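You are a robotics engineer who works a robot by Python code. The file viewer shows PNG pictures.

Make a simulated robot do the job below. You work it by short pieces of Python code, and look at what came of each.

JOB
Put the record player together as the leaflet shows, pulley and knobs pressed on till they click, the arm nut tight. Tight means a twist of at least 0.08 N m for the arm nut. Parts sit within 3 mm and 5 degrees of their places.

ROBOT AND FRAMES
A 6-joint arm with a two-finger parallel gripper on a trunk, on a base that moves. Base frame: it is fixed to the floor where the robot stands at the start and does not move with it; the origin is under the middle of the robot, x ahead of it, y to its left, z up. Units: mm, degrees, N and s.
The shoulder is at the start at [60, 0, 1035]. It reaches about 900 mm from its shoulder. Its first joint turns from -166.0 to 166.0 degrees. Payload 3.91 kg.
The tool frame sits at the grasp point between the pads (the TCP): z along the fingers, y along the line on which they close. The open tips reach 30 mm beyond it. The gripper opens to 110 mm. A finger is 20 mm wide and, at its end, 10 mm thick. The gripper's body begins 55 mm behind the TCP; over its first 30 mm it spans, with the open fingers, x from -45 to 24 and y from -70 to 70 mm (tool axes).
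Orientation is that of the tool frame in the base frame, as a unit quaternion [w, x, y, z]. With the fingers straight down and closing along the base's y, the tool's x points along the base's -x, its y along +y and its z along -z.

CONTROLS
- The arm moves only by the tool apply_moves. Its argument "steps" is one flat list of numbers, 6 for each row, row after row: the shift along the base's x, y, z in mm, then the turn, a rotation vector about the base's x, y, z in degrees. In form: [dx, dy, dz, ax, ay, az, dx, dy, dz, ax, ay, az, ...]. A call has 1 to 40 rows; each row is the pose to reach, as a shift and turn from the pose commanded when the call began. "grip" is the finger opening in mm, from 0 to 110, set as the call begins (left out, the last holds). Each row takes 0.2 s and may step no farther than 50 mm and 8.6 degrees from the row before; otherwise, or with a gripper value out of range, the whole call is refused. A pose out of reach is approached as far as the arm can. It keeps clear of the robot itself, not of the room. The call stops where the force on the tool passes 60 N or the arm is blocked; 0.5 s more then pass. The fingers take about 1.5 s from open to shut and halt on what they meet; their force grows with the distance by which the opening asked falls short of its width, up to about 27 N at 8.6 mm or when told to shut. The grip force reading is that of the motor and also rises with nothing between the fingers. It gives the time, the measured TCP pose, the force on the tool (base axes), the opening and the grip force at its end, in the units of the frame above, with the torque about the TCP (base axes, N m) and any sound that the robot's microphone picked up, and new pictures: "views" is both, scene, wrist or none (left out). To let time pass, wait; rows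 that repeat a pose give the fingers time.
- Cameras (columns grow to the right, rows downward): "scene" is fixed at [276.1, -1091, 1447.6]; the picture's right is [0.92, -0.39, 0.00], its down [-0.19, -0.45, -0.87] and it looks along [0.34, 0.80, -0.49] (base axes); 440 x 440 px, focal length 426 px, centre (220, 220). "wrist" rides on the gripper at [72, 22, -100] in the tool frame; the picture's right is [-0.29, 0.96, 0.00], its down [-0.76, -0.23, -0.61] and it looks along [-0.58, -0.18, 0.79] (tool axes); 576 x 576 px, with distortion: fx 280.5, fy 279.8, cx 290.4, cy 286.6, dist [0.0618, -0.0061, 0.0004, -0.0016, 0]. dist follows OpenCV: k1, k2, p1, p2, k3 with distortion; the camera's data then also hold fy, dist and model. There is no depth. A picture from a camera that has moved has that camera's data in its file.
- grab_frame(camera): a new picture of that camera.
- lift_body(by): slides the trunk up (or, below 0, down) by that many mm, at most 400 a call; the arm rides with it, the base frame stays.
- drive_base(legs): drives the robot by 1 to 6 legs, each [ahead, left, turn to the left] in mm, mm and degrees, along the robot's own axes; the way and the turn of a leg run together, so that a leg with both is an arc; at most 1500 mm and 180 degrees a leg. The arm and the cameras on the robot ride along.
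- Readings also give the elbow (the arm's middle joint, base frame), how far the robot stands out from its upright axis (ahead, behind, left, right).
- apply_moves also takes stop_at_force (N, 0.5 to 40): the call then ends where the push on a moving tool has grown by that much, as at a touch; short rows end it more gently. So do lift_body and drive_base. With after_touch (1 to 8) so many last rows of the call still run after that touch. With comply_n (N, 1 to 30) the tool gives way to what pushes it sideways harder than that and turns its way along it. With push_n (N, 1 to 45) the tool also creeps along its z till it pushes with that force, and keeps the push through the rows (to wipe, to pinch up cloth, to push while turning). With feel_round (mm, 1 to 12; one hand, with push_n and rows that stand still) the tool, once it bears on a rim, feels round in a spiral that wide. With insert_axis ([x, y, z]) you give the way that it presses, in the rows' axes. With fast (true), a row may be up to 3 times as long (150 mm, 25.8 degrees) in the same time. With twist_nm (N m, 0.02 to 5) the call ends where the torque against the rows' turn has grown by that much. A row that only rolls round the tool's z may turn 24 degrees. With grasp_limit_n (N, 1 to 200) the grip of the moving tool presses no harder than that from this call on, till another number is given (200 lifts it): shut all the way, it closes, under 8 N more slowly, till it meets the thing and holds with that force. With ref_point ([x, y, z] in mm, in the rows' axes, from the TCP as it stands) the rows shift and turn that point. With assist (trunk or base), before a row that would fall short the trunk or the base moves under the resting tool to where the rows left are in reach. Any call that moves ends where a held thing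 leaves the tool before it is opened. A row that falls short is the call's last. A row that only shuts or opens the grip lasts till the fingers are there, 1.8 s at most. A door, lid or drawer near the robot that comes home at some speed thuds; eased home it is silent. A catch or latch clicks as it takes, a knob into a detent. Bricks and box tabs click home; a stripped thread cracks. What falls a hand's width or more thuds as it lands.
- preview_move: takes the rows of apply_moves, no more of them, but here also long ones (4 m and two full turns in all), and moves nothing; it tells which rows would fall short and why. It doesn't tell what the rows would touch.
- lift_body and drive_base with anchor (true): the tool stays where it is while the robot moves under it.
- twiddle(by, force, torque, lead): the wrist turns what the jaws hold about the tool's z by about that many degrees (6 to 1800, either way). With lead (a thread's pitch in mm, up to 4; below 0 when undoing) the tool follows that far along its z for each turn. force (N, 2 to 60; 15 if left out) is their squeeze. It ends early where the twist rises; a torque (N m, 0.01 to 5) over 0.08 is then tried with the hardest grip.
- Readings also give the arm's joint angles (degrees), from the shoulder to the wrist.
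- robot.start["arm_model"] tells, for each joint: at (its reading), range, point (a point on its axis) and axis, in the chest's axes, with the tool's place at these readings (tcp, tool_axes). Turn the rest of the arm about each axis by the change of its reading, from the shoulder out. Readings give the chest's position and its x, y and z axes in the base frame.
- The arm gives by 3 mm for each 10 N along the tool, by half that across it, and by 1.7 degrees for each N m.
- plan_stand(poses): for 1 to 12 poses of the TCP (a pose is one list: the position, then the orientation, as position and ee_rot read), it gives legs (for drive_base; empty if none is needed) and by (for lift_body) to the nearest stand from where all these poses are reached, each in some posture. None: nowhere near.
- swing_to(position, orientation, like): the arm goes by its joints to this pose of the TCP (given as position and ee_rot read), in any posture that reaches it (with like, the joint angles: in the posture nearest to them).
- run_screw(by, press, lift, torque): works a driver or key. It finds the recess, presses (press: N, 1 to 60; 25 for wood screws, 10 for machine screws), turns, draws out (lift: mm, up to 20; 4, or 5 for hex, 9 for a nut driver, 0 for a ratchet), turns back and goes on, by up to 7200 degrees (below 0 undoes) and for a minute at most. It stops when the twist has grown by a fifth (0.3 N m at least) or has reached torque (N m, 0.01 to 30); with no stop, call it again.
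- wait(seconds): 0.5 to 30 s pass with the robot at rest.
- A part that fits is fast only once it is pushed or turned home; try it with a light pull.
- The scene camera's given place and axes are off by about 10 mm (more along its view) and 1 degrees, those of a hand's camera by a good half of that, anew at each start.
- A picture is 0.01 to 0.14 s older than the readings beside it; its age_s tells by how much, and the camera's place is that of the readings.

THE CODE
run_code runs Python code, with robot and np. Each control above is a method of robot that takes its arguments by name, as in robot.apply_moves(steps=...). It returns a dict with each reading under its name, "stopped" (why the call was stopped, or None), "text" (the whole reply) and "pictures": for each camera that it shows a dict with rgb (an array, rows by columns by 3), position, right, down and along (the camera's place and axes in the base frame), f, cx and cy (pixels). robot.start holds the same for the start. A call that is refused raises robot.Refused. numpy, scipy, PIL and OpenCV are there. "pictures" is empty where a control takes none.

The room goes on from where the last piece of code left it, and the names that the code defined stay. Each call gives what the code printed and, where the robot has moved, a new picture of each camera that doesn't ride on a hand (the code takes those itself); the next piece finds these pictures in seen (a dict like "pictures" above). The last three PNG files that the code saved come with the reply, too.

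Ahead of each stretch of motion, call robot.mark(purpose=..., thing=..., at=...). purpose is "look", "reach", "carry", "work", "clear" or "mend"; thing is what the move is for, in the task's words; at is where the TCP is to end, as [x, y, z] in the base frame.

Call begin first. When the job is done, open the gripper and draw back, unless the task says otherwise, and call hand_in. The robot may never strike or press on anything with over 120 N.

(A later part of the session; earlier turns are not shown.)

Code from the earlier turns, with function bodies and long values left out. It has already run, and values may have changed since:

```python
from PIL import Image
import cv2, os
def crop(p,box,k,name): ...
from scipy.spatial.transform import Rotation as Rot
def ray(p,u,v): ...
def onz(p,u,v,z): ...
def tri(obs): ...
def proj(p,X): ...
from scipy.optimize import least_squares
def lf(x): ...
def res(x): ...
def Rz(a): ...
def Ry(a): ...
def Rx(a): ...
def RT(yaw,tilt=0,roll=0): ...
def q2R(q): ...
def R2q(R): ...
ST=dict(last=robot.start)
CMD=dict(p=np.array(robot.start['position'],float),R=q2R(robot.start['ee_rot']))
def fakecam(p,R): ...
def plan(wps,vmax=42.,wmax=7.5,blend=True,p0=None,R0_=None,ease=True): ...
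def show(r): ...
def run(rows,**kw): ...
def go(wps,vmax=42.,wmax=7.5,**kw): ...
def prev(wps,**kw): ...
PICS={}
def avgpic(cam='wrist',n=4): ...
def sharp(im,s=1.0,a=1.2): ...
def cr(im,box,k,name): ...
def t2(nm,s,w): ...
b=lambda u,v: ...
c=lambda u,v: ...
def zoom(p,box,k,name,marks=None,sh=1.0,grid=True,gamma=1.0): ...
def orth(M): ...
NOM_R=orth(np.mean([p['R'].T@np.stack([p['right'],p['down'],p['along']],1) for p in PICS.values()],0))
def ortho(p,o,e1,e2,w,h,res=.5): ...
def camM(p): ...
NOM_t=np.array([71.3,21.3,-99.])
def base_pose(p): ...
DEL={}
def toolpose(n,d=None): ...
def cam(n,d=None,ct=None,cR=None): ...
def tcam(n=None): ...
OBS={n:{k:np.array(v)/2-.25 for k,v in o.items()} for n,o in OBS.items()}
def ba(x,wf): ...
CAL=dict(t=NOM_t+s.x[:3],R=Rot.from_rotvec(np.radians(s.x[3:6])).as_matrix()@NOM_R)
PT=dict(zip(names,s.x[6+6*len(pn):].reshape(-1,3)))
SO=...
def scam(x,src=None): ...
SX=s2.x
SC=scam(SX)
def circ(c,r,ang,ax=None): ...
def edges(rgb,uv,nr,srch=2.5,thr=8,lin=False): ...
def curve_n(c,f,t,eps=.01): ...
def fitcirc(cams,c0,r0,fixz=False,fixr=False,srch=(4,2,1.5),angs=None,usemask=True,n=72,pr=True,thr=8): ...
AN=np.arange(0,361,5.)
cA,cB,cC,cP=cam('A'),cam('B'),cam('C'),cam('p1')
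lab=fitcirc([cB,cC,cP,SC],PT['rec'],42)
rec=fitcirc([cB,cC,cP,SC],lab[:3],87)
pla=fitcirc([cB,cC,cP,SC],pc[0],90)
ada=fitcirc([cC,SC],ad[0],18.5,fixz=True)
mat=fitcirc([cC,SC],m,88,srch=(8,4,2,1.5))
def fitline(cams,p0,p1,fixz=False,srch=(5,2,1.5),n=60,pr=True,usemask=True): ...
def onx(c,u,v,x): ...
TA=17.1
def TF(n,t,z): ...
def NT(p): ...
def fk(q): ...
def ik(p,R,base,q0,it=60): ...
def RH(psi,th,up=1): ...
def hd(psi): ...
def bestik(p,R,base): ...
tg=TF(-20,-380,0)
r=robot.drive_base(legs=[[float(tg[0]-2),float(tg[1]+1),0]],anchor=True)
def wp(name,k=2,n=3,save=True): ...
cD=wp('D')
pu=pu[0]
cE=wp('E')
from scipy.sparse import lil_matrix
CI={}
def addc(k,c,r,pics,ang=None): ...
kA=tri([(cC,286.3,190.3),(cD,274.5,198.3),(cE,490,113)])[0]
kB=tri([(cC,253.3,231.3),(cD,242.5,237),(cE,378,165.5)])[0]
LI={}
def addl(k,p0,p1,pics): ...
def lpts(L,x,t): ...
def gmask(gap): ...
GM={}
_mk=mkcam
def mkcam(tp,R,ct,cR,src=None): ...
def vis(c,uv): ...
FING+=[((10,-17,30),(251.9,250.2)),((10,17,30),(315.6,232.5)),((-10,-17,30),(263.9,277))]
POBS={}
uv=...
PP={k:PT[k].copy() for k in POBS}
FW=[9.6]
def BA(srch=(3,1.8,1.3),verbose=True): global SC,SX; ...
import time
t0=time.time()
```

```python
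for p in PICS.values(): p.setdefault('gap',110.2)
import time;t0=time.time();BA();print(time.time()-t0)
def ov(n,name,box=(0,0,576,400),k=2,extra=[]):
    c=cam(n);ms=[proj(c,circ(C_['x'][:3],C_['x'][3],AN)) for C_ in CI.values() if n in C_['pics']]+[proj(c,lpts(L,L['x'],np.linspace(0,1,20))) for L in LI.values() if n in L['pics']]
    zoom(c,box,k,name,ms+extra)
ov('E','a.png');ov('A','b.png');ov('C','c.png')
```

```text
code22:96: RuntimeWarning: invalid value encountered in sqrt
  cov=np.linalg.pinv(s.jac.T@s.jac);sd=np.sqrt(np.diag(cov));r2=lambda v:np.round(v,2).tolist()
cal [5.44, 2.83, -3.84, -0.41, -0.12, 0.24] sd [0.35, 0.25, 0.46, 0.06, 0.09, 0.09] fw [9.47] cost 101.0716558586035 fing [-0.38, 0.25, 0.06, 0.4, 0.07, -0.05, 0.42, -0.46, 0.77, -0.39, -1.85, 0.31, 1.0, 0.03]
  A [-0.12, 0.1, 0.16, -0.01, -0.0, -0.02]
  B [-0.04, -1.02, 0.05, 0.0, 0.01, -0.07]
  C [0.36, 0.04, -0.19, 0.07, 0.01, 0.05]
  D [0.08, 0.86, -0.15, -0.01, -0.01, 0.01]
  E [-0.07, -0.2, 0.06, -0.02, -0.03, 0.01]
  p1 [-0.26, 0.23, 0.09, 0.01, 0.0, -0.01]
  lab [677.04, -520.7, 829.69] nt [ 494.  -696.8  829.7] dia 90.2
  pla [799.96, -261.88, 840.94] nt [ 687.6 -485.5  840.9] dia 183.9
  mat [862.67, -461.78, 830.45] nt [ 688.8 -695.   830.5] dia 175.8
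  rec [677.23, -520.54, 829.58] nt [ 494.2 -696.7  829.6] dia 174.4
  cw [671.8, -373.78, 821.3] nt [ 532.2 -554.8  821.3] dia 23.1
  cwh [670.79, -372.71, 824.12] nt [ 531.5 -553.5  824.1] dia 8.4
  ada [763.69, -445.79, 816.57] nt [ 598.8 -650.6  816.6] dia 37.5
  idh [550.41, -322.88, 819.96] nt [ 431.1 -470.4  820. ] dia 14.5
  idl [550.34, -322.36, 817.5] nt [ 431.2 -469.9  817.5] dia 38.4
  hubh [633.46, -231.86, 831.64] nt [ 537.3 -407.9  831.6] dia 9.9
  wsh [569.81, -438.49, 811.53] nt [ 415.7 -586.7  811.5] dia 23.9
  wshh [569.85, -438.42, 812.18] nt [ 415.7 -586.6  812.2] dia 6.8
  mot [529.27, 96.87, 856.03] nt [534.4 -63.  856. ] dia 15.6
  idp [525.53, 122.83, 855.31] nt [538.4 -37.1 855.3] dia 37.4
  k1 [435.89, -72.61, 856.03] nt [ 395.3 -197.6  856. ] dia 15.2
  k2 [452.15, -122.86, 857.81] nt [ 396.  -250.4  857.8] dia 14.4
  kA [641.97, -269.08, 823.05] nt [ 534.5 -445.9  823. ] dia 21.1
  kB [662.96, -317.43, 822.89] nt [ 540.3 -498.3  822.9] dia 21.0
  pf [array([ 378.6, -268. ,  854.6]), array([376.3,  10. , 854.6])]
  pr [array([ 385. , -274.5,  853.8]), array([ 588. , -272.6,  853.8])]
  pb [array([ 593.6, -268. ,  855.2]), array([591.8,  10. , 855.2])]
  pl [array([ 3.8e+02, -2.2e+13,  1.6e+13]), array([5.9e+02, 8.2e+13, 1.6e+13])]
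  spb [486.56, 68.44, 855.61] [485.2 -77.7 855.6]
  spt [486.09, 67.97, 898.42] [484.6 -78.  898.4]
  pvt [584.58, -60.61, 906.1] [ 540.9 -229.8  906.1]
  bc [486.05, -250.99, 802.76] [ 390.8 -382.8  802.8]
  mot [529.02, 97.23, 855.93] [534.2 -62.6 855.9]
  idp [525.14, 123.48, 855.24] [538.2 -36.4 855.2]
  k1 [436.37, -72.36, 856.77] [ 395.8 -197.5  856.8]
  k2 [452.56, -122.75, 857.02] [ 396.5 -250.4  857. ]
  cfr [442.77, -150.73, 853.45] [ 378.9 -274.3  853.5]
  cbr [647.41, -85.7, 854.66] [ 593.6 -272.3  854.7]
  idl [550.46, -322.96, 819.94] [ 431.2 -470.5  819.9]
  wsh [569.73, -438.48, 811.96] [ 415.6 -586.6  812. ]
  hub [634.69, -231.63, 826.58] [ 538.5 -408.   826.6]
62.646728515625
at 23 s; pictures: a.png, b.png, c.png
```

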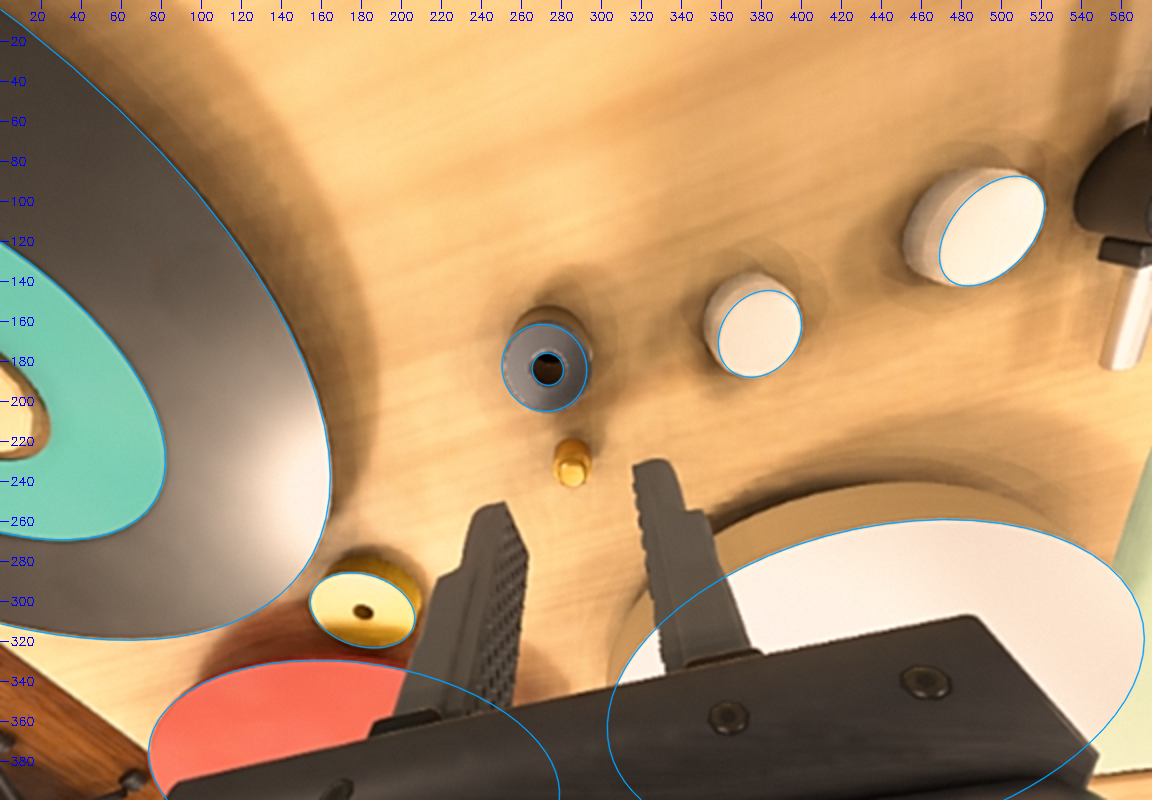

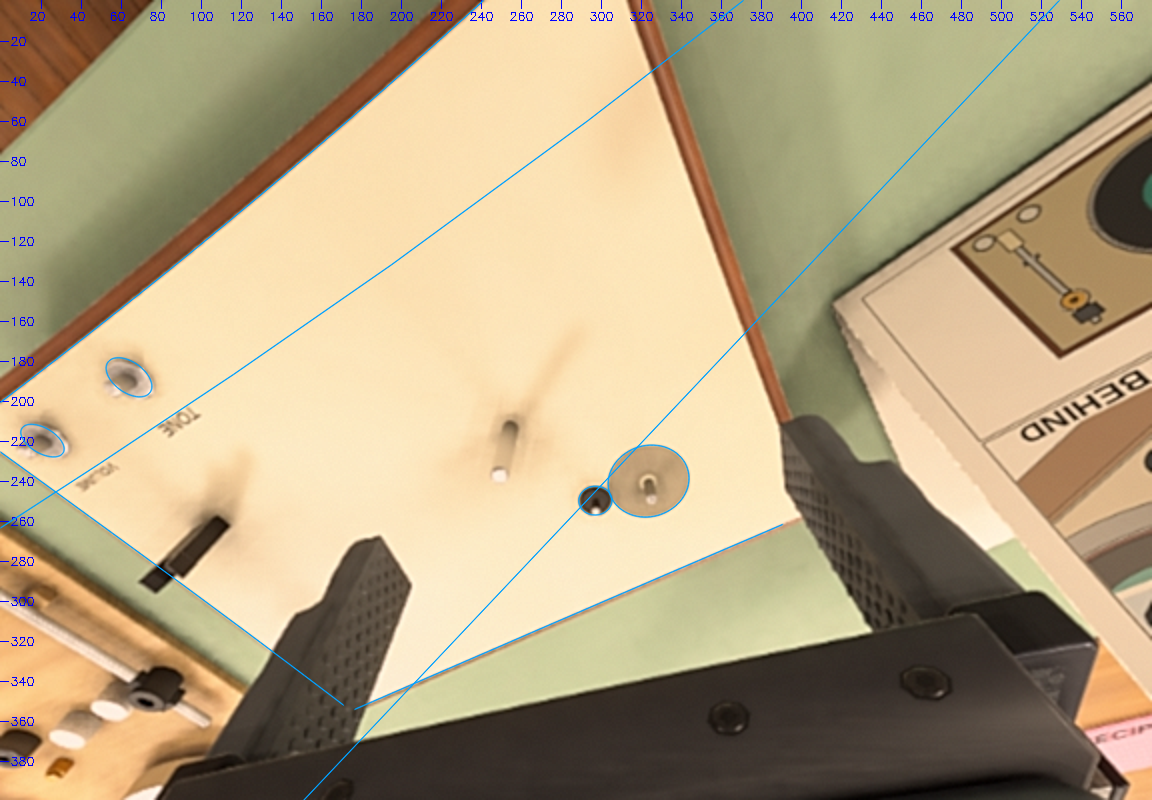

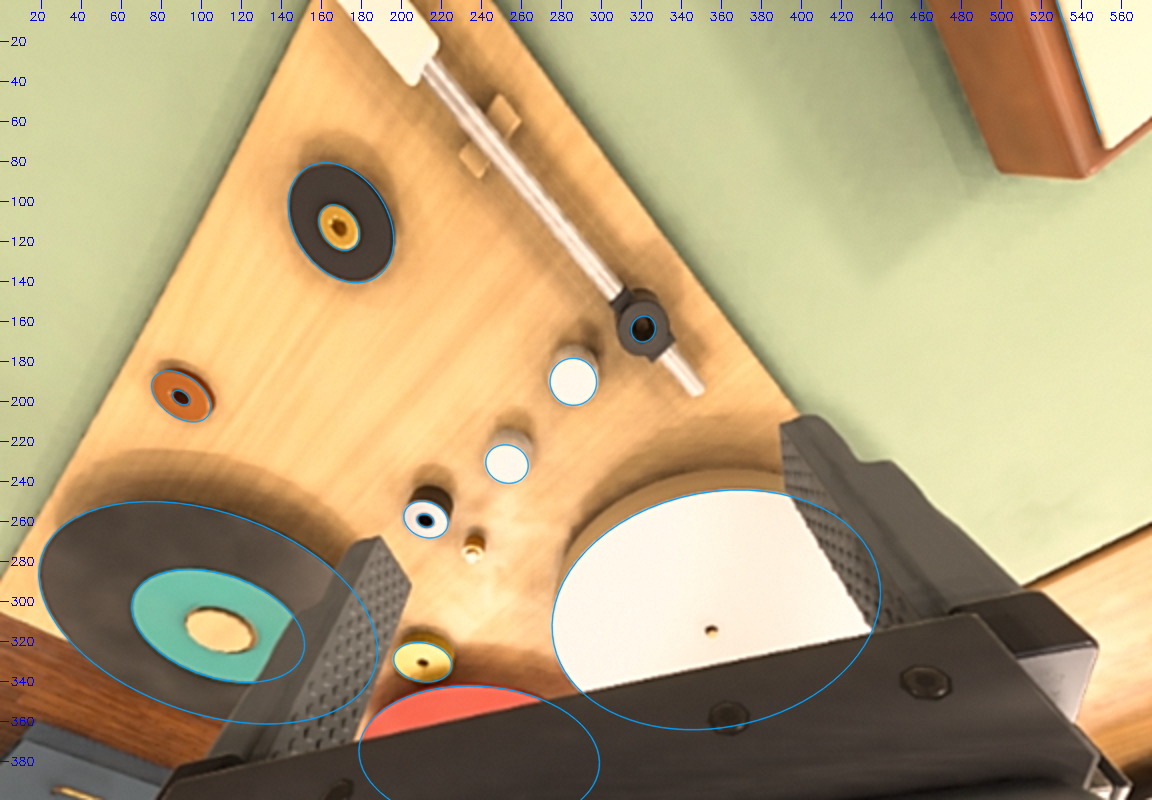

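```python
LI.pop('pl')
cE=cam('E');cC=cam('C');cD=cam('D');cA=cam('A');cB=cam('B')
top=tri([(cE,285.8,236.8),(cC,235.8,277.3),(cD,226.3,282.3),(SC,*c(556,318))]);print(top)
ZB=802.5
x=fitcirc([cE],np.r_[top[0][:2],ZB],6,fixz=True,angs=[(130,260)],srch=(3,1.5))
px,py=top[0][:2]
ms=lambda c:[proj(c,circ([px,py,z],r,AN)) for z,r in((ZB,6),(ZB+13,6),(top[0][2],4))]
ims=[]
for c_ in (cE,cC,cA,SC):
    uv=proj(c_,[px,py,812])[0];h=20 if c_ is cE else 10
    ims.append(np.vstack([zoom(c_,(uv[0]-h,uv[1]-h,uv[0]+h,uv[1]+h),400//(2*h),None,m,grid=False,sh=.5)[:400,:400] for m in (None,ms(c_))]))
Image.fromarray(np.hstack(ims)).save('a.png')
ims=[]
for c_ in (cB,cA,SC):
    uv=proj(c_,CI['mot']['x'][:3])[0];h=25 if c_ is cB else 20 if c_ is cA else 10
    ims.append(zoom(c_,(int(uv[0])-h,int(uv[1])-h,int(uv[0])+h,int(uv[1])+h),400//(2*h),None,[proj(c_,CI['mot']['x'][:3]+[0,0,z]) for z in(0,5,10)],grid=False,sh=.5))
Image.fromarray(np.hstack(ims)).save('b.png')
```

```text
(array([ 704.3, -366.2,  819.5]), [0.28, 0.61, 0.22, 0.8])
c [705.98, -366.64, 802.5] dia 12.83 med 0.05 [72]
at 23 s; pictures: a.png, b.png
```

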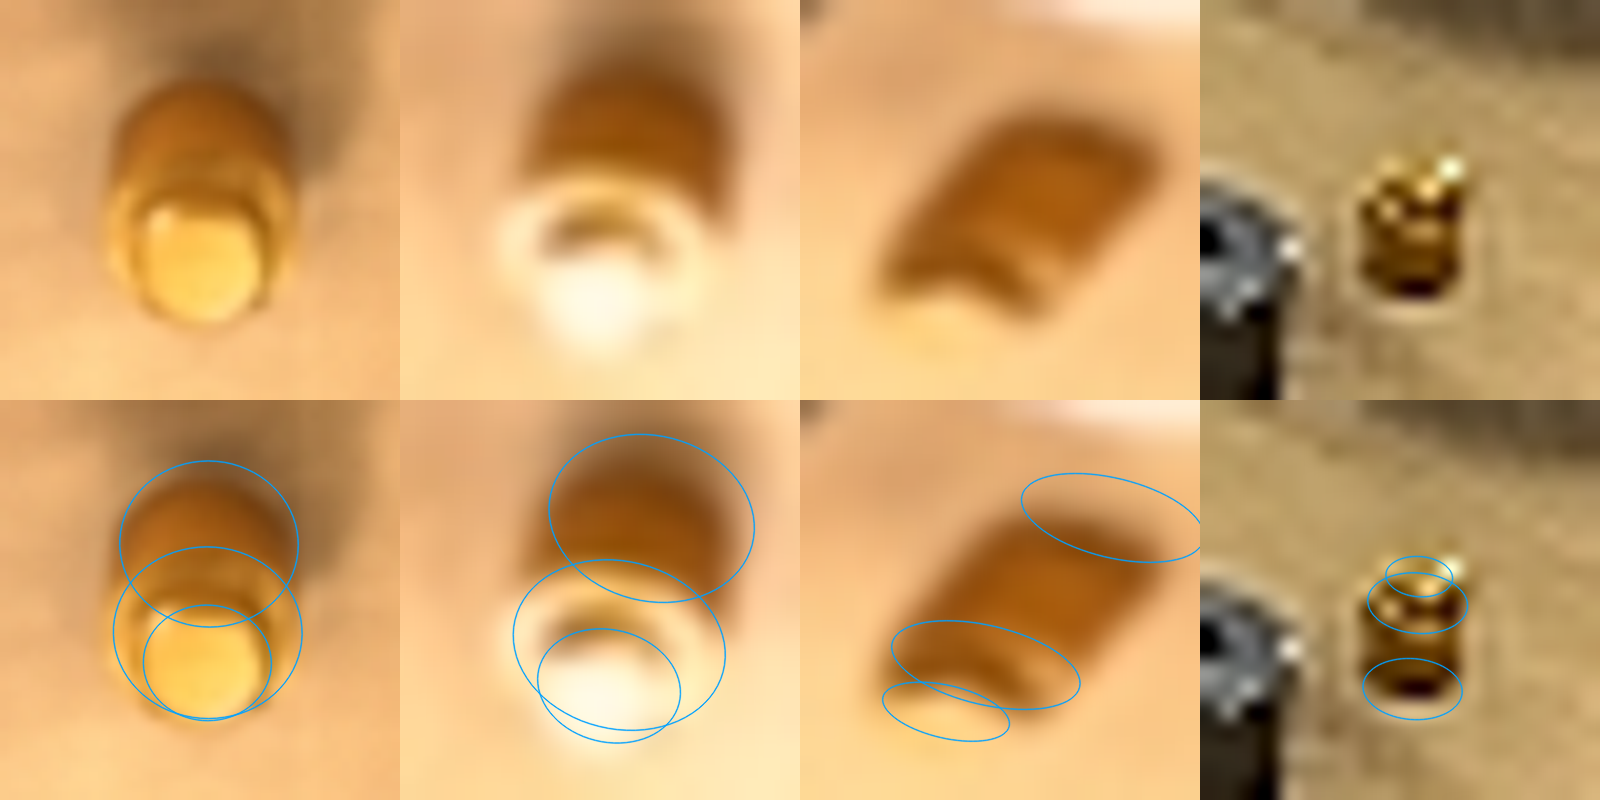

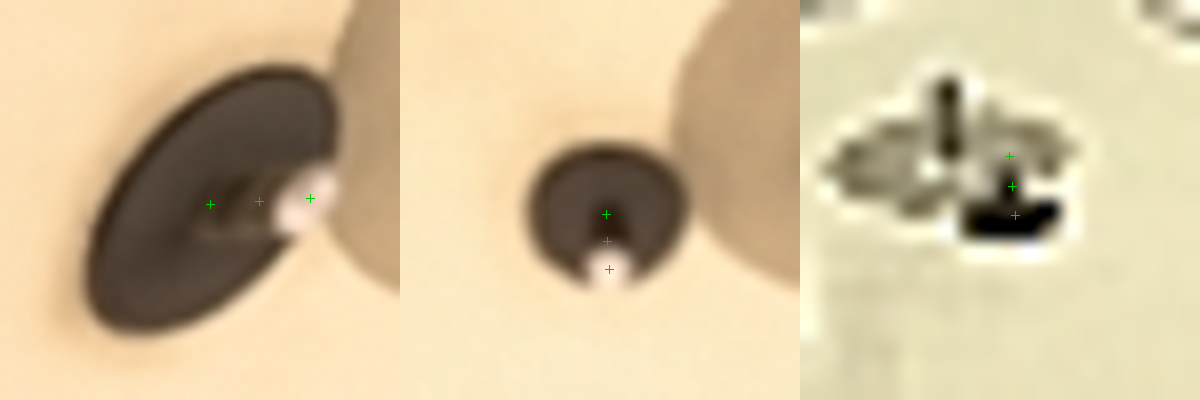

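```python
r2=lambda v:np.round(v,2).tolist()
def loc(n,cs=(),ls=(),pts=(),srch=(4,2,1.3),angs={},pr=True):
    d=np.zeros(6)
    for sr in srch:
        c=cam(n,d);E=[]
        for k in cs:
            x=CI[k]['x'];N=int(np.clip(x[3]*4,30,70));t=np.arange(0,360,360/N) if k not in angs else np.linspace(*angs[k],N)
            uv,nr=curve_n(c,lambda t:circ(x[:3],x[3],t),t);e,ok=edges(c['rgb'],uv,nr,sr);ok&=vis(c,uv);E.append((circ(x[:3],x[3],t[ok]),e[ok],nr[ok]))
        for k in ls:
            L=LI[k];t=np.linspace(0,1,40);uv,nr=curve_n(c,lambda t:lpts(L,L['x'],t),t,1e-3);e,ok=edges(c['rgb'],uv,nr,sr);ok&=vis(c,uv)&(((lpts(L,L['x'],t)-c['position'])@c['along'])>30);E.append((lpts(L,L['x'],t[ok]),e[ok],nr[ok]))
        def f(d):
            c=cam(n,d);R_=[d/[.8,.8,.8,.08,.08,.08]]
            for P,e,nr in E:
                if len(P): r=((proj(c,P)-e)*nr).sum(1)/.4;R_.append(np.sign(r)*np.sqrt(np.log1p(r*r))*.5)
            for P,uv in pts: R_.append((proj(c,P)[0]-uv)/.5)
            return np.concatenate(R_)
        s=least_squares(f,d);d=s.x
    DEL[n]=d;tp,R=toolpose(n)
    if pr: print('loc',n,r2(d),'tcp',r2(tp),'n',[len(e[0]) for e in E],'med',r2(np.median(abs(s.fun[6:]))),'true-cmd',r2(tp-PICS[n]['cmd'][0]))
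    return tp,R
ZB=805.;PU=np.array([704.4,-366.3])
tp,R=toolpose('E');off=CMD['p']-tp;print(tp,off)
go([(np.r_[PU,838.0]+off,None)],vmax=18,grip=24)
cF=wp('F',save=False);tp,R=loc('F',['cw','kB','kA','lab','pla','ada'])
uv=proj(cam('F'),np.r_[PU,812])[0];zoom(cam('F'),(uv[0]-80,uv[1]-70,uv[0]+80,uv[1]+70),7,'a.png',[proj(cam('F'),circ([*PU,z],r,AN)) for z,r in((ZB,6),(816,6),(819.7,4))])
```

```text
[ 702.8 -365.   875.1] [ 0.5 -1.1  2.9]
t 24.5 p [703.8, -363.8, 841.5] F [-0.1, 0.4, 0.4] M [0.0, -0.01, -0.04] gap 24.0 gf 0.1 J [1.0, 57.2, 0.0, 66.3, -0.1, 56.5, -17.6] | stop: None
   > joints allow a turn about the tool's z of: [190.0, -150.0]
   cmd-meas [ 1.1 -3.6 -0.6] [ 0.2 -0.1  0.1]
loc F [-0.71, -0.22, -0.37, 0.02, 0.02, -0.03] tcp [703.9, -364.61, 840.46] n [33, 38, 27, 16, 10, 70] med 0.17 true-cmd [-0.98, 2.8, -0.43]
at 25 s; pictures: scene, a.png
```

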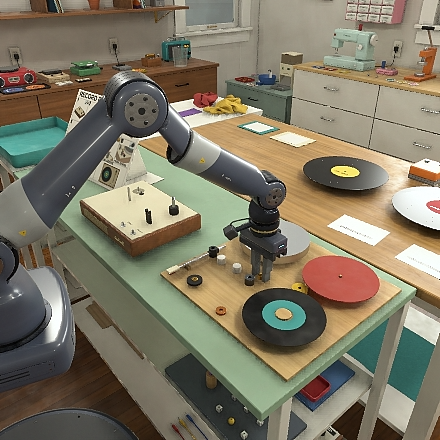

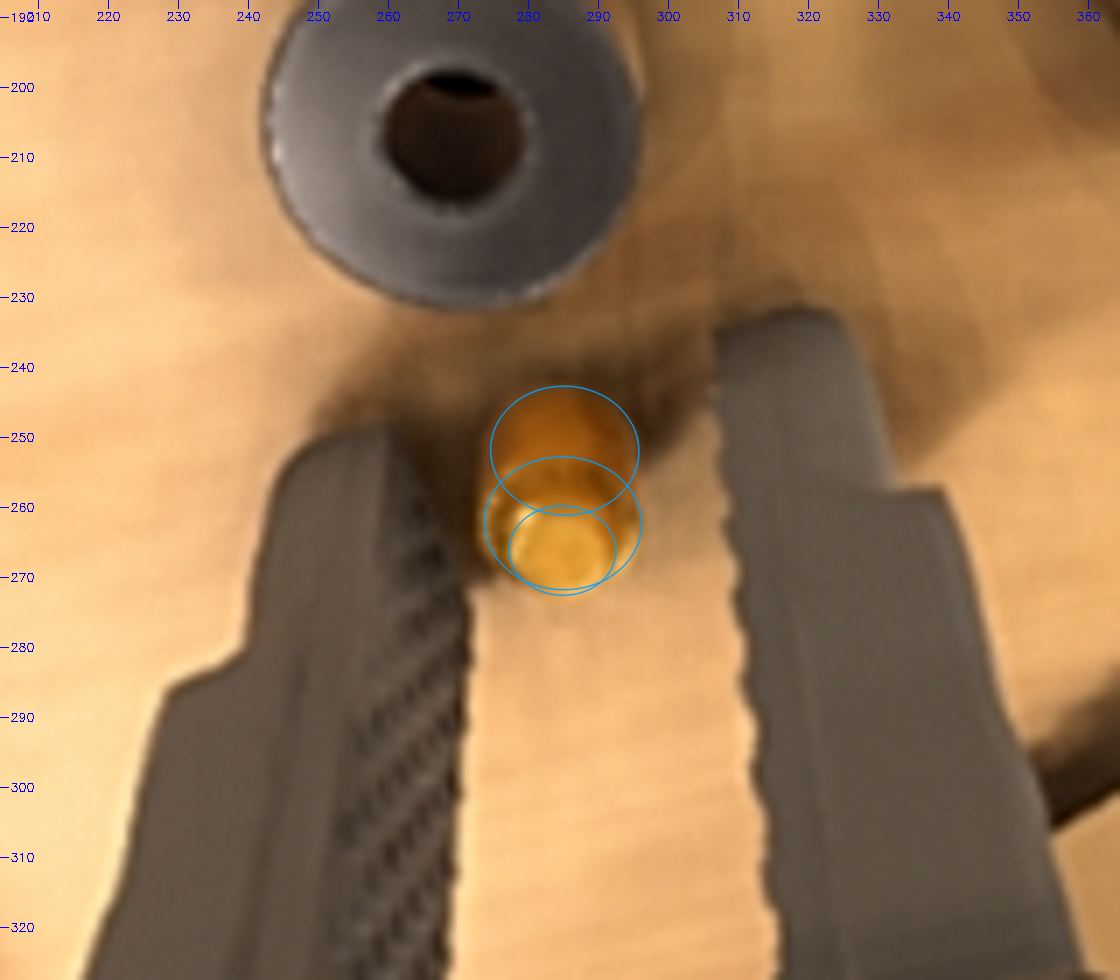

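```python
run([[0.5,-1.8,-2.5,0,0,0]])
cF=wp('F2',save=False);tp,R=loc('F2',['cw','kB','kA','lab','pla','ada'])
run([[0,0,0,0,0,0]],grip=0)
cF=wp('F3',save=False);tp,R=loc('F3',['cw','kB','kA','lab','pla','ada'])
uv=proj(cam('F3'),np.r_[PU,812])[0];zoom(cam('F3'),(uv[0]-60,uv[1]-50,uv[0]+60,uv[1]+50),9,'a.png',[proj(cam('F3'),circ([*PU,z],r,AN)) for z,r in((ZB,6),(816,6),(819.7,4))])
```

```text
t 25.1 p [705.9, -366.6, 839.2] F [-1.5, -0.5, 1.7] M [0.09, 0.04, 0.08] gap 24.3 gf 0.0 J [1.3, 57.6, 0.0, 65.9, -0.1, 56.6, -17.9] | stop: None
   > joints allow a turn about the tool's z of: [190.0, -150.0]
   cmd-meas [-0.5 -2.6 -0.8] [ 0.1 -0.1 -0. ]
loc F2 [-0.13, -0.34, -0.24, 0.0, 0.02, 0.03] tcp [705.39, -366.82, 838.71] n [32, 39, 23, 16, 9, 69] med 0.18 true-cmd [0.01, 2.39, 0.32]
t 25.6 p [706.5, -366.4, 839.2] F [-0.2, -0.3, 2.7] M [0.0, 0.03, -0.01] gap 10.9 gf 26.9 J [1.3, 57.7, 0.0, 65.7, -0.1, 56.8, -18.0] | stop: None
   > mean force: [-0.47, 0.1, 2.74]
   > joints allow a turn about the tool's z of: [190.0, -150.0]
   cmd-meas [-1.1 -2.8 -0.8] [ 0.1 -0.1 -0. ]
loc F3 [-0.91, -1.23, -0.8, 0.02, 0.02, -0.02] tcp [706.21, -367.55, 838.61] n [33, 40, 22, 16, 9, 70] med 0.15 true-cmd [0.83, 1.66, 0.21]
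at 26 s; pictures: scene, a.png
```

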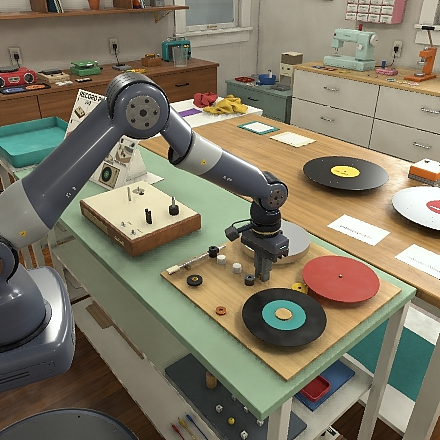

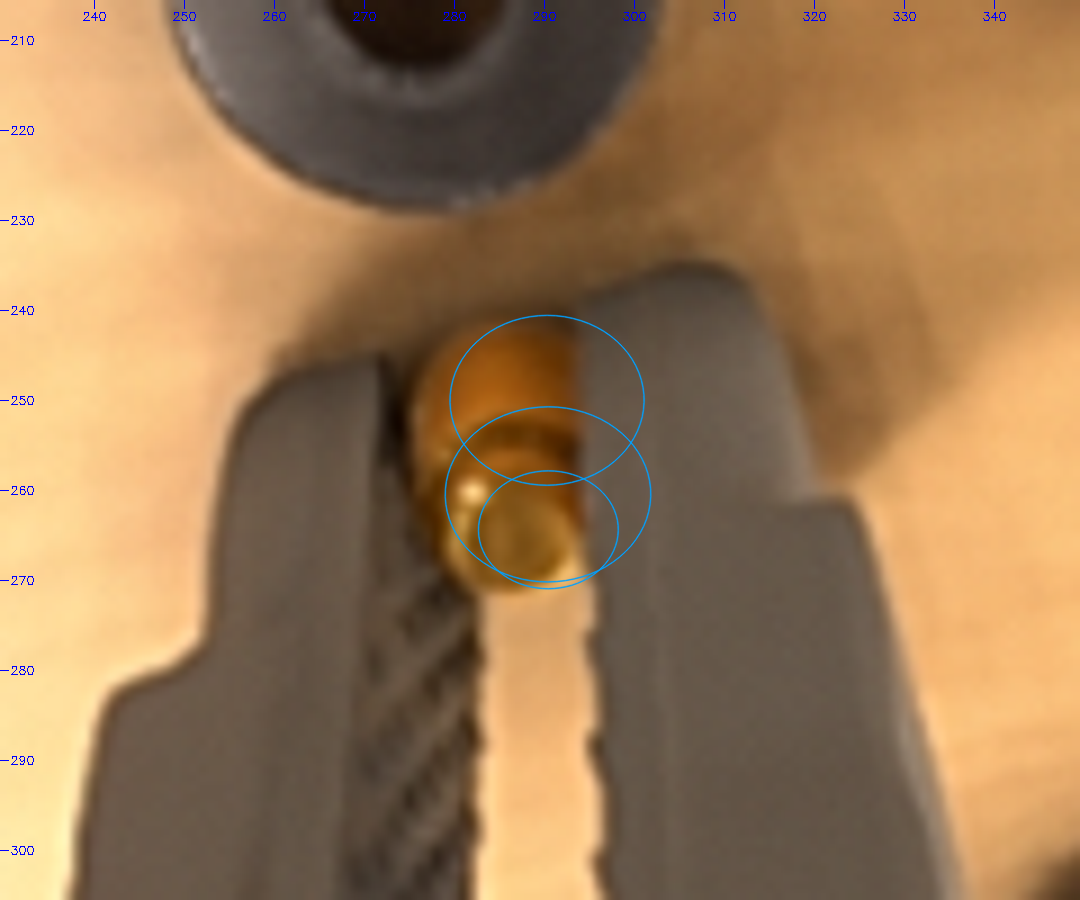

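```python
MO=CI['mot']['x'][:2].copy()
robot.mark(purpose='carry',thing='pulley',at=[float(MO[0]),float(MO[1]),890.])
p=CMD['p']
go([(p+[0,0,35],None),((670,-290,945),None),((590,-70,975),None),((540,75,958),None),((MO[0],MO[1]-1.5,922),RT(TA))])
cG=wp('G');tp,R=loc('G',['mot','idp'],['pb'],[]);cG=cam('G')
uv=proj(cG,np.r_[MO,865])[0];zoom(cG,(uv[0]-70,uv[1]-60,uv[0]+70,uv[1]+50),8,'a.png',[proj(cG,circ([*MO,z],r,AN)) for z,r in((856,7.8),(865.7,2))]+[proj(cG,circ(CI['idp']['x'][:3],CI['idp']['x'][3],AN)),[proj(cG,PP['spt'])[0]]])
```

```text
t 29.8 p [529.9, 94.7, 919.0] F [0.2, -0.6, 0.3] M [0.0, 0.0, -0.01] gap 10.4 gf 27.1 J [-49.4, 55.5, 0.0, 54.0, 0.1, 70.3, 32.8] | stop: None
   > joints allow a turn about the tool's z of: [140.0, -200.0]
   cmd-meas [-0.6  0.7  3. ] [-0.1 -0.   0.1]
loc G [1.21, -0.78, 0.08, -0.01, -0.01, -0.01] tcp [530.81, 93.54, 918.87] n [22, 61, 28] med 0.11 true-cmd [1.54, -1.83, -3.13]
at 30 s; pictures: scene, G.png, a.png
```

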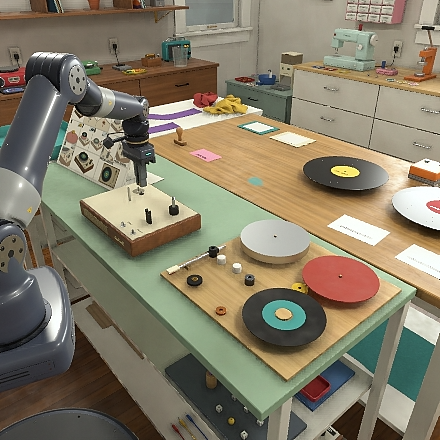

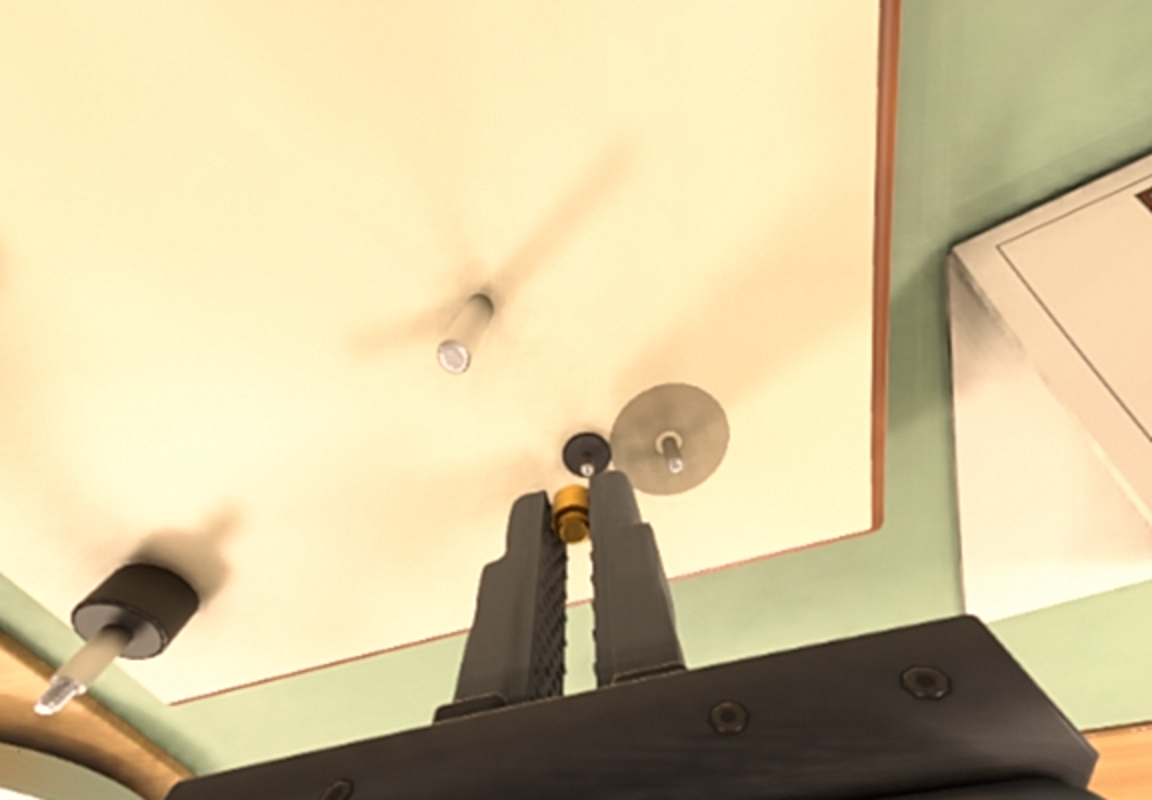

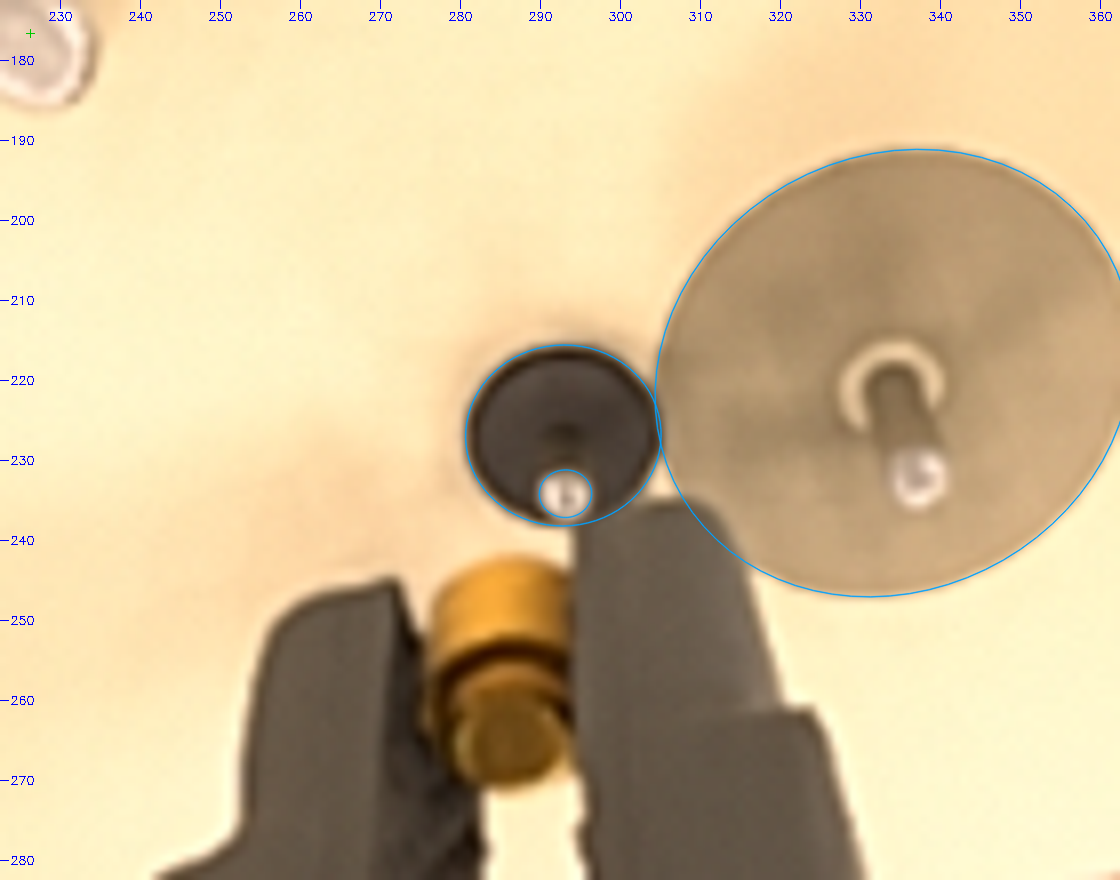

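```python
T=tcam('G')
xb=fitcirc([T],[1,0,33.3],6,fixz=True,fixr=True,angs=[(-70,50)],usemask=False,srch=(3,1.5))
xt=fitcirc([T],[1,0,18.8],4,fixz=True,fixr=True,angs=[(120,250)],usemask=False,srch=(2,1.5))
T3=tcam('F3');x3=fitcirc([T3],[1,0,18.8],4,fixz=True,fixr=True,angs=[(120,250)],usemask=False,srch=(2,1.5))
ms=[proj(T,circ([xb[0],xb[1],z],r,AN)) for z,r in((33.3,6),(22.5,6),(18.8,4))]
zoom(T,(260,225,315,285),16,'a.png',ms)
tp,R=toolpose('G');print('pulley bottom',r2(tp+R@xb[:3]),'shaft',r2(MO),'axis',r2(np.degrees(R[:2,2])))
```

```text
c [1.17, -0.36, 33.3] dia 12.00 med 0.11 [65]
c [1.96, -0.79, 18.8] dia 8.00 med 0.11 [72]
c [1.92, -0.76, 18.8] dia 8.00 med 0.07 [69]
pulley bottom [529.81, 92.94, 885.57] shaft [529.27, 96.87] axis [0.01, 0.15]
at 30 s; pictures: a.png
```

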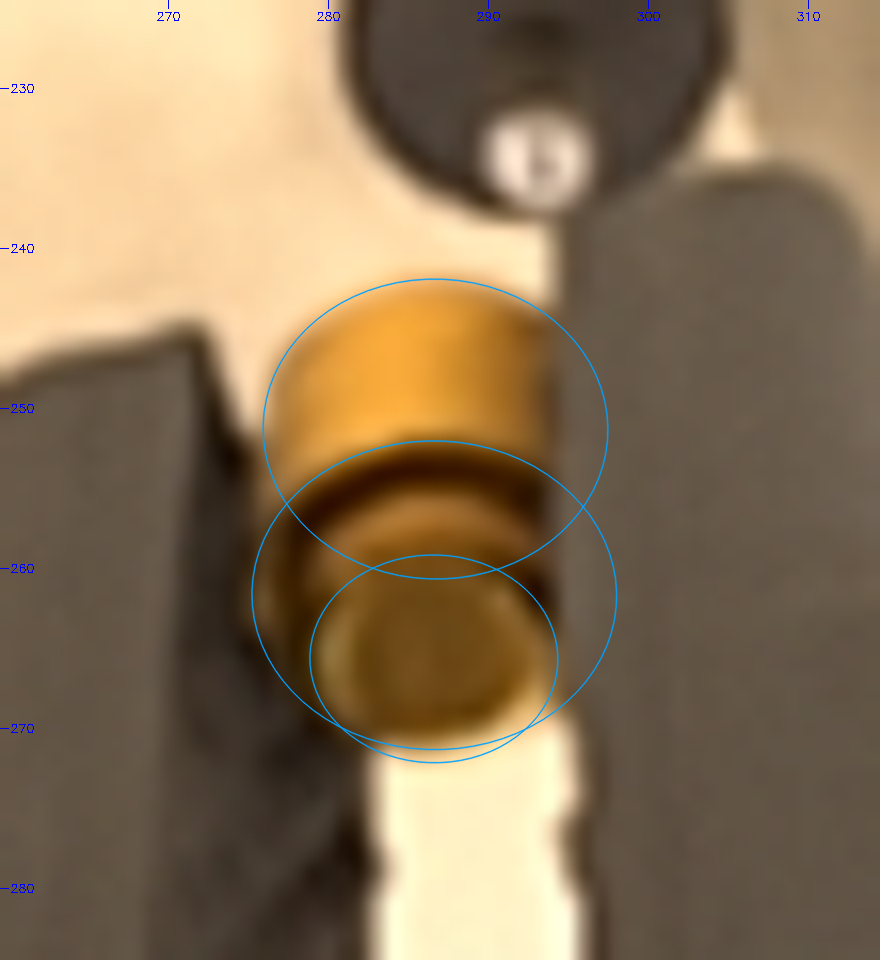

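```python
H=np.array([1.6,-.5,33.3])
d=np.r_[MO,868.5]-(tp+R@H);print(d)
run([np.r_[d*[1,1,.5],0,0,0],np.r_[d,0,0,0],np.r_[d,0,0,0]])
wp('G2',save=False);tp,R=loc('G2',['mot','idp'],['pb'],angs={'mot':(100,290)});print(r2(tp+R@H),r2(MO))
c_=cam('G2');uv=proj(c_,np.r_[MO,865])[0];zoom(c_,(uv[0]-70,uv[1]-60,uv[0]+70,uv[1]+50),8,'a.png',[proj(c_,circ([*MO,z],r,AN)) for z,r in((856,7.8),(865.7,2))]+[proj(c_,circ(CI['idp']['x'][:3],CI['idp']['x'][3],AN))])
```

```text
[ -0.2   4.2 -17.1]
t 30.7 p [530.0, 98.9, 903.2] F [0.0, 0.7, -1.0] M [-0.01, 0.0, 0.01] gap 10.4 gf 27.1 J [-49.7, 57.3, 0.0, 53.6, 0.1, 69.0, 33.1] | stop: None
   > joints allow a turn about the tool's z of: [140.0, -200.0]
   cmd-meas [-0.9  0.7  1.7] [ 0.  -0.   0.1]
loc G2 [0.7, -1.41, 0.06, -0.01, -0.01, -0.01] tcp [530.74, 98.02, 902.85] n [22, 52, 28] med 0.11 true-cmd [1.63, -1.55, -2.08]
[529.35, 97.08, 869.55] [529.27, 96.87]
at 31 s; pictures: scene, a.png
```

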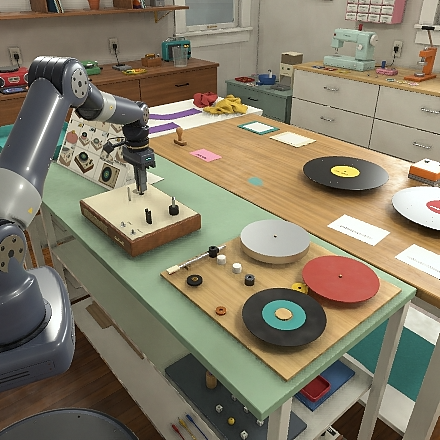

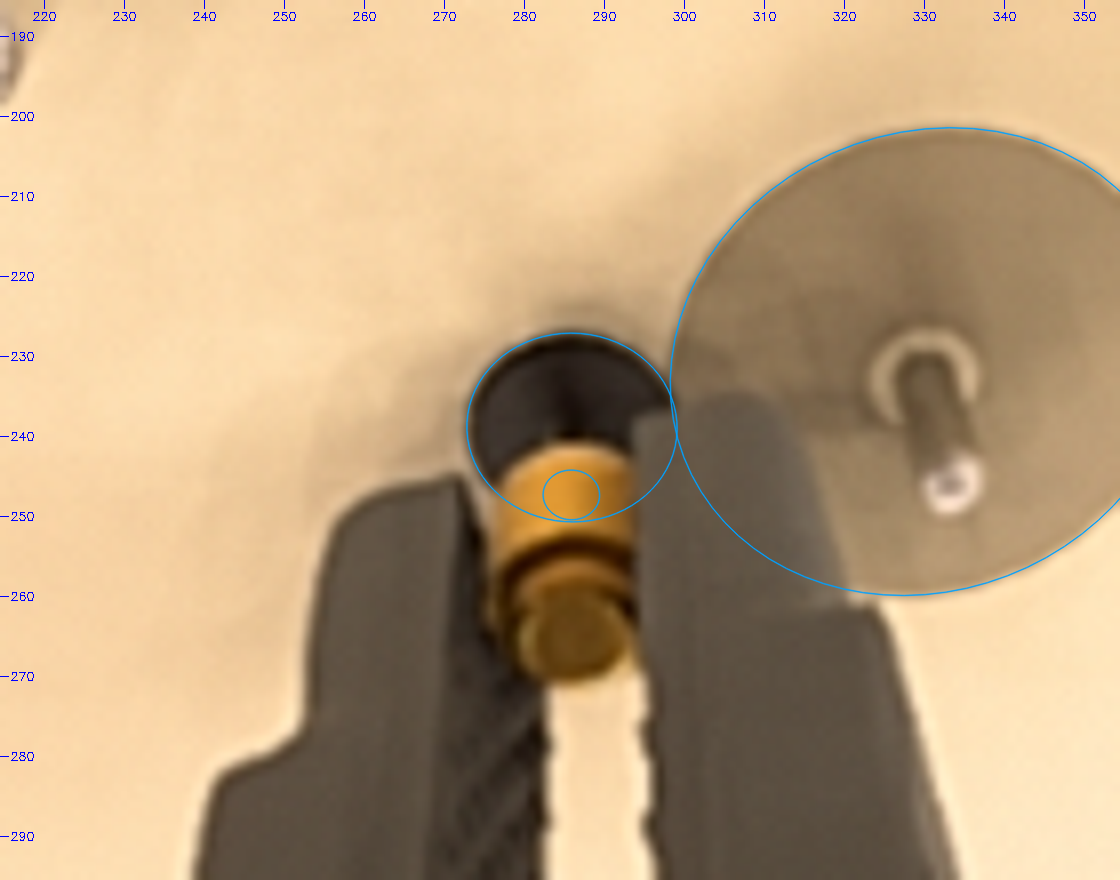

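```python
robot.mark(purpose='work',thing='pulley',at=[530.7,98.,889.5])
r=run([[0,0,-z,0,0,0] for z in (2,4,6,8,10,12,14,16)],stop_at_force=6)
wp('G3',save=False);tp,R=loc('G3',['idp'],['pb']);print(r2(tp+R@H),r2(MO))
c_=cam('G3');zoom(c_,(220,200,360,310),8,'a.png',[proj(c_,circ([*MO,z],r,AN)) for z,r in((856,7.8),)]+[proj(c_,circ(CI['idp']['x'][:3],CI['idp']['x'][3],AN))])
```

```text
t 32.2 p [529.6, 101.4, 900.3] F [-0.2, 0.1, 0.2] M [-0.05, -0.02, 0.0] gap 10.4 gf 27.2 J [-49.8, 57.6, 0.0, 53.4, 0.1, 68.8, 33.2] | stop: stopped in row 5: the force on the tool changed by as much as was asked; the commanded pose now lies on the row's line, as far along as the tool got
   > joints allow a turn about the tool's z of: [140.0, -200.0]
   > stopped in row 5: the force on the tool changed by as much as was asked; the commanded pose now lies on the row's line, as far along as the tool got
   cmd-meas [0. 0. 0.] [0. 0. 0.]
loc G3 [0.1, -1.14, 0.14, -0.03, -0.02, 0.02] tcp [530.91, 99.32, 899.81] n [52, 28] med 0.13 true-cmd [1.31, -2.08, -0.49]
[529.51, 98.41, 866.51] [529.27, 96.87]
at 32 s; pictures: scene, a.png
```

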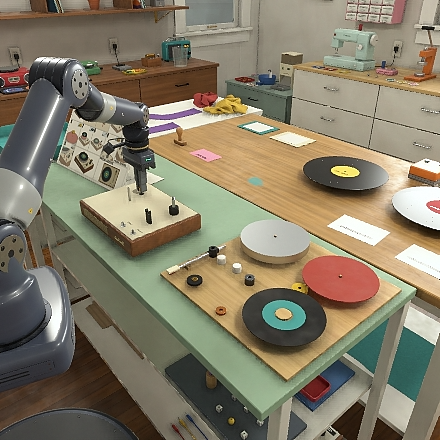

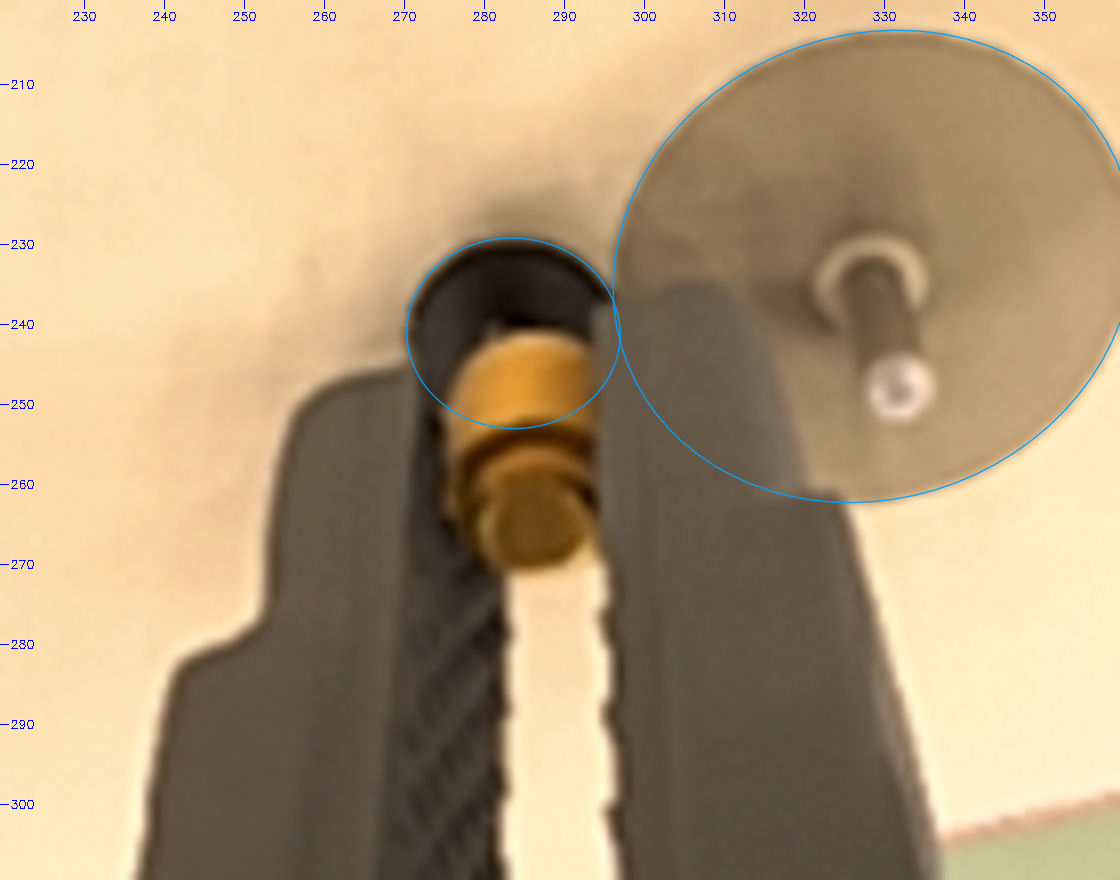

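```python
def run(rows,**kw):
    rows=np.atleast_2d(np.array(rows,float));p_before=np.array(ST['last']['position'])
    r=robot.apply_moves(steps=[float(x) for x in rows.ravel()],**kw);ST['last']=r
    pm=np.array(r['position']);Rm=q2R(r['ee_rot'])
    pc=CMD['p']+rows[-1,:3];Rc=Rot.from_rotvec(np.radians(rows[-1,3:])).as_matrix()@CMD['R']
    if r['stopped'] and "on the row's line" in r['stopped'] and 'ref_point' not in kw and 'after_touch' not in kw:
        Q=np.vstack([np.zeros(6),rows]);ts=np.linspace(0,len(rows),40*len(rows));D=np.stack([np.interp(ts,np.arange(len(Q)),Q[:,k]) for k in range(6)],1)
        rv=np.degrees(Rot.from_matrix(Rm@CMD['R'].T).as_rotvec())
        i=(np.linalg.norm(D[:,:3]+CMD['p']-pm,axis=1)+3*np.linalg.norm(D[:,3:]-rv,axis=1)).argmin()
        CMD['p'],CMD['R']=CMD['p']+D[i,:3],Rot.from_rotvec(np.radians(D[i,3:])).as_matrix()@CMD['R']
    elif r['stopped'] or any(k in kw for k in('push_n','comply_n','ref_point')): CMD['p'],CMD['R']=pm,Rm
    else: CMD['p'],CMD['R']=pc,Rc
    show(r);print('   cmd-meas',CMD['p']-pm,np.degrees(Rot.from_matrix(CMD['R']@Rm.T).as_rotvec()))
    return r
CMD['p']=np.array([529.1,99.6,900.3]);CMD['R']=RT(TA)
run([[-.2,-1.6,0,0,0,0]]*2)
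wp('G4',save=False);tp,R=loc('G4',['idp'],['pb']);print(r2(tp+R@H),r2(MO))
```

```text
t 32.7 p [528.8, 98.1, 900.2] F [0.0, -1.0, 0.2] M [0.02, 0.01, -0.01] gap 10.4 gf 27.1 J [-49.7, 57.3, 0.0, 54.2, 0.1, 68.4, 33.1] | stop: None
   > joints allow a turn about the tool's z of: [140.0, -200.0]
   cmd-meas [ 0.1 -0.1  0.1] [-0.1 -0.   0.1]
loc G4 [1.1, -1.54, 0.03, -0.03, -0.02, 0.01] tcp [530.17, 97.01, 899.95] n [52, 28] med 0.14 true-cmd [1.27, -0.99, -0.35]
[528.82, 96.15, 866.64] [529.27, 96.87]
at 33 s; pictures: scene
```

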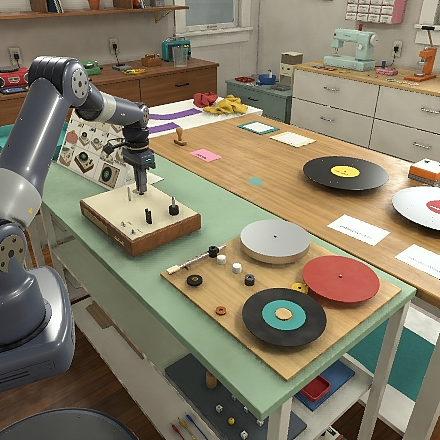

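```python
r=run([[0,0,0,0,0,0]]*3,push_n=20,feel_round=2.5)
wp('G5',save=False);tp,R=loc('G5',['idp'],['pb']);print(r2(tp+R@H),r2(MO))
c_=cam('G5');zoom(c_,(220,200,360,310),8,'a.png',[proj(c_,circ([*MO,z],r,AN)) for z,r in((856,7.8),)]+[proj(c_,circ(CI['idp']['x'][:3],CI['idp']['x'][3],AN))])
```

```text
t 34.9 p [530.4, 99.5, 890.7] F [-0.1, -0.4, 3.3] M [0.05, 0.01, 0.06] gap 10.4 gf 26.1 J [-49.7, 58.3, 0.0, 54.0, 0.0, 67.7, 33.1] | stop: stopped in row 3: it sank and bears again, or is held from two sides; the commanded pose is now the measured one
   > mean force: [0.17, 0.4, 6.47]
   > joints allow a turn about the tool's z of: [140.0, -200.0]
   > the tool went since the first touch: [-0.1, 0.5, -1.0]
   > heard: snap
   > stopped in row 3: it sank and bears again, or is held from two sides; the commanded pose is now the measured one
   cmd-meas [0. 0. 0.] [0. 0. 0.]
loc G5 [0.4, -1.55, -0.72, 0.0, 0.0, -0.02] tcp [530.69, 97.53, 889.85] n [48, 28] med 0.17 true-cmd [0.29, -1.97, -0.85]
[529.33, 96.56, 856.55] [529.27, 96.87]
at 35 s; pictures: scene, a.png
```

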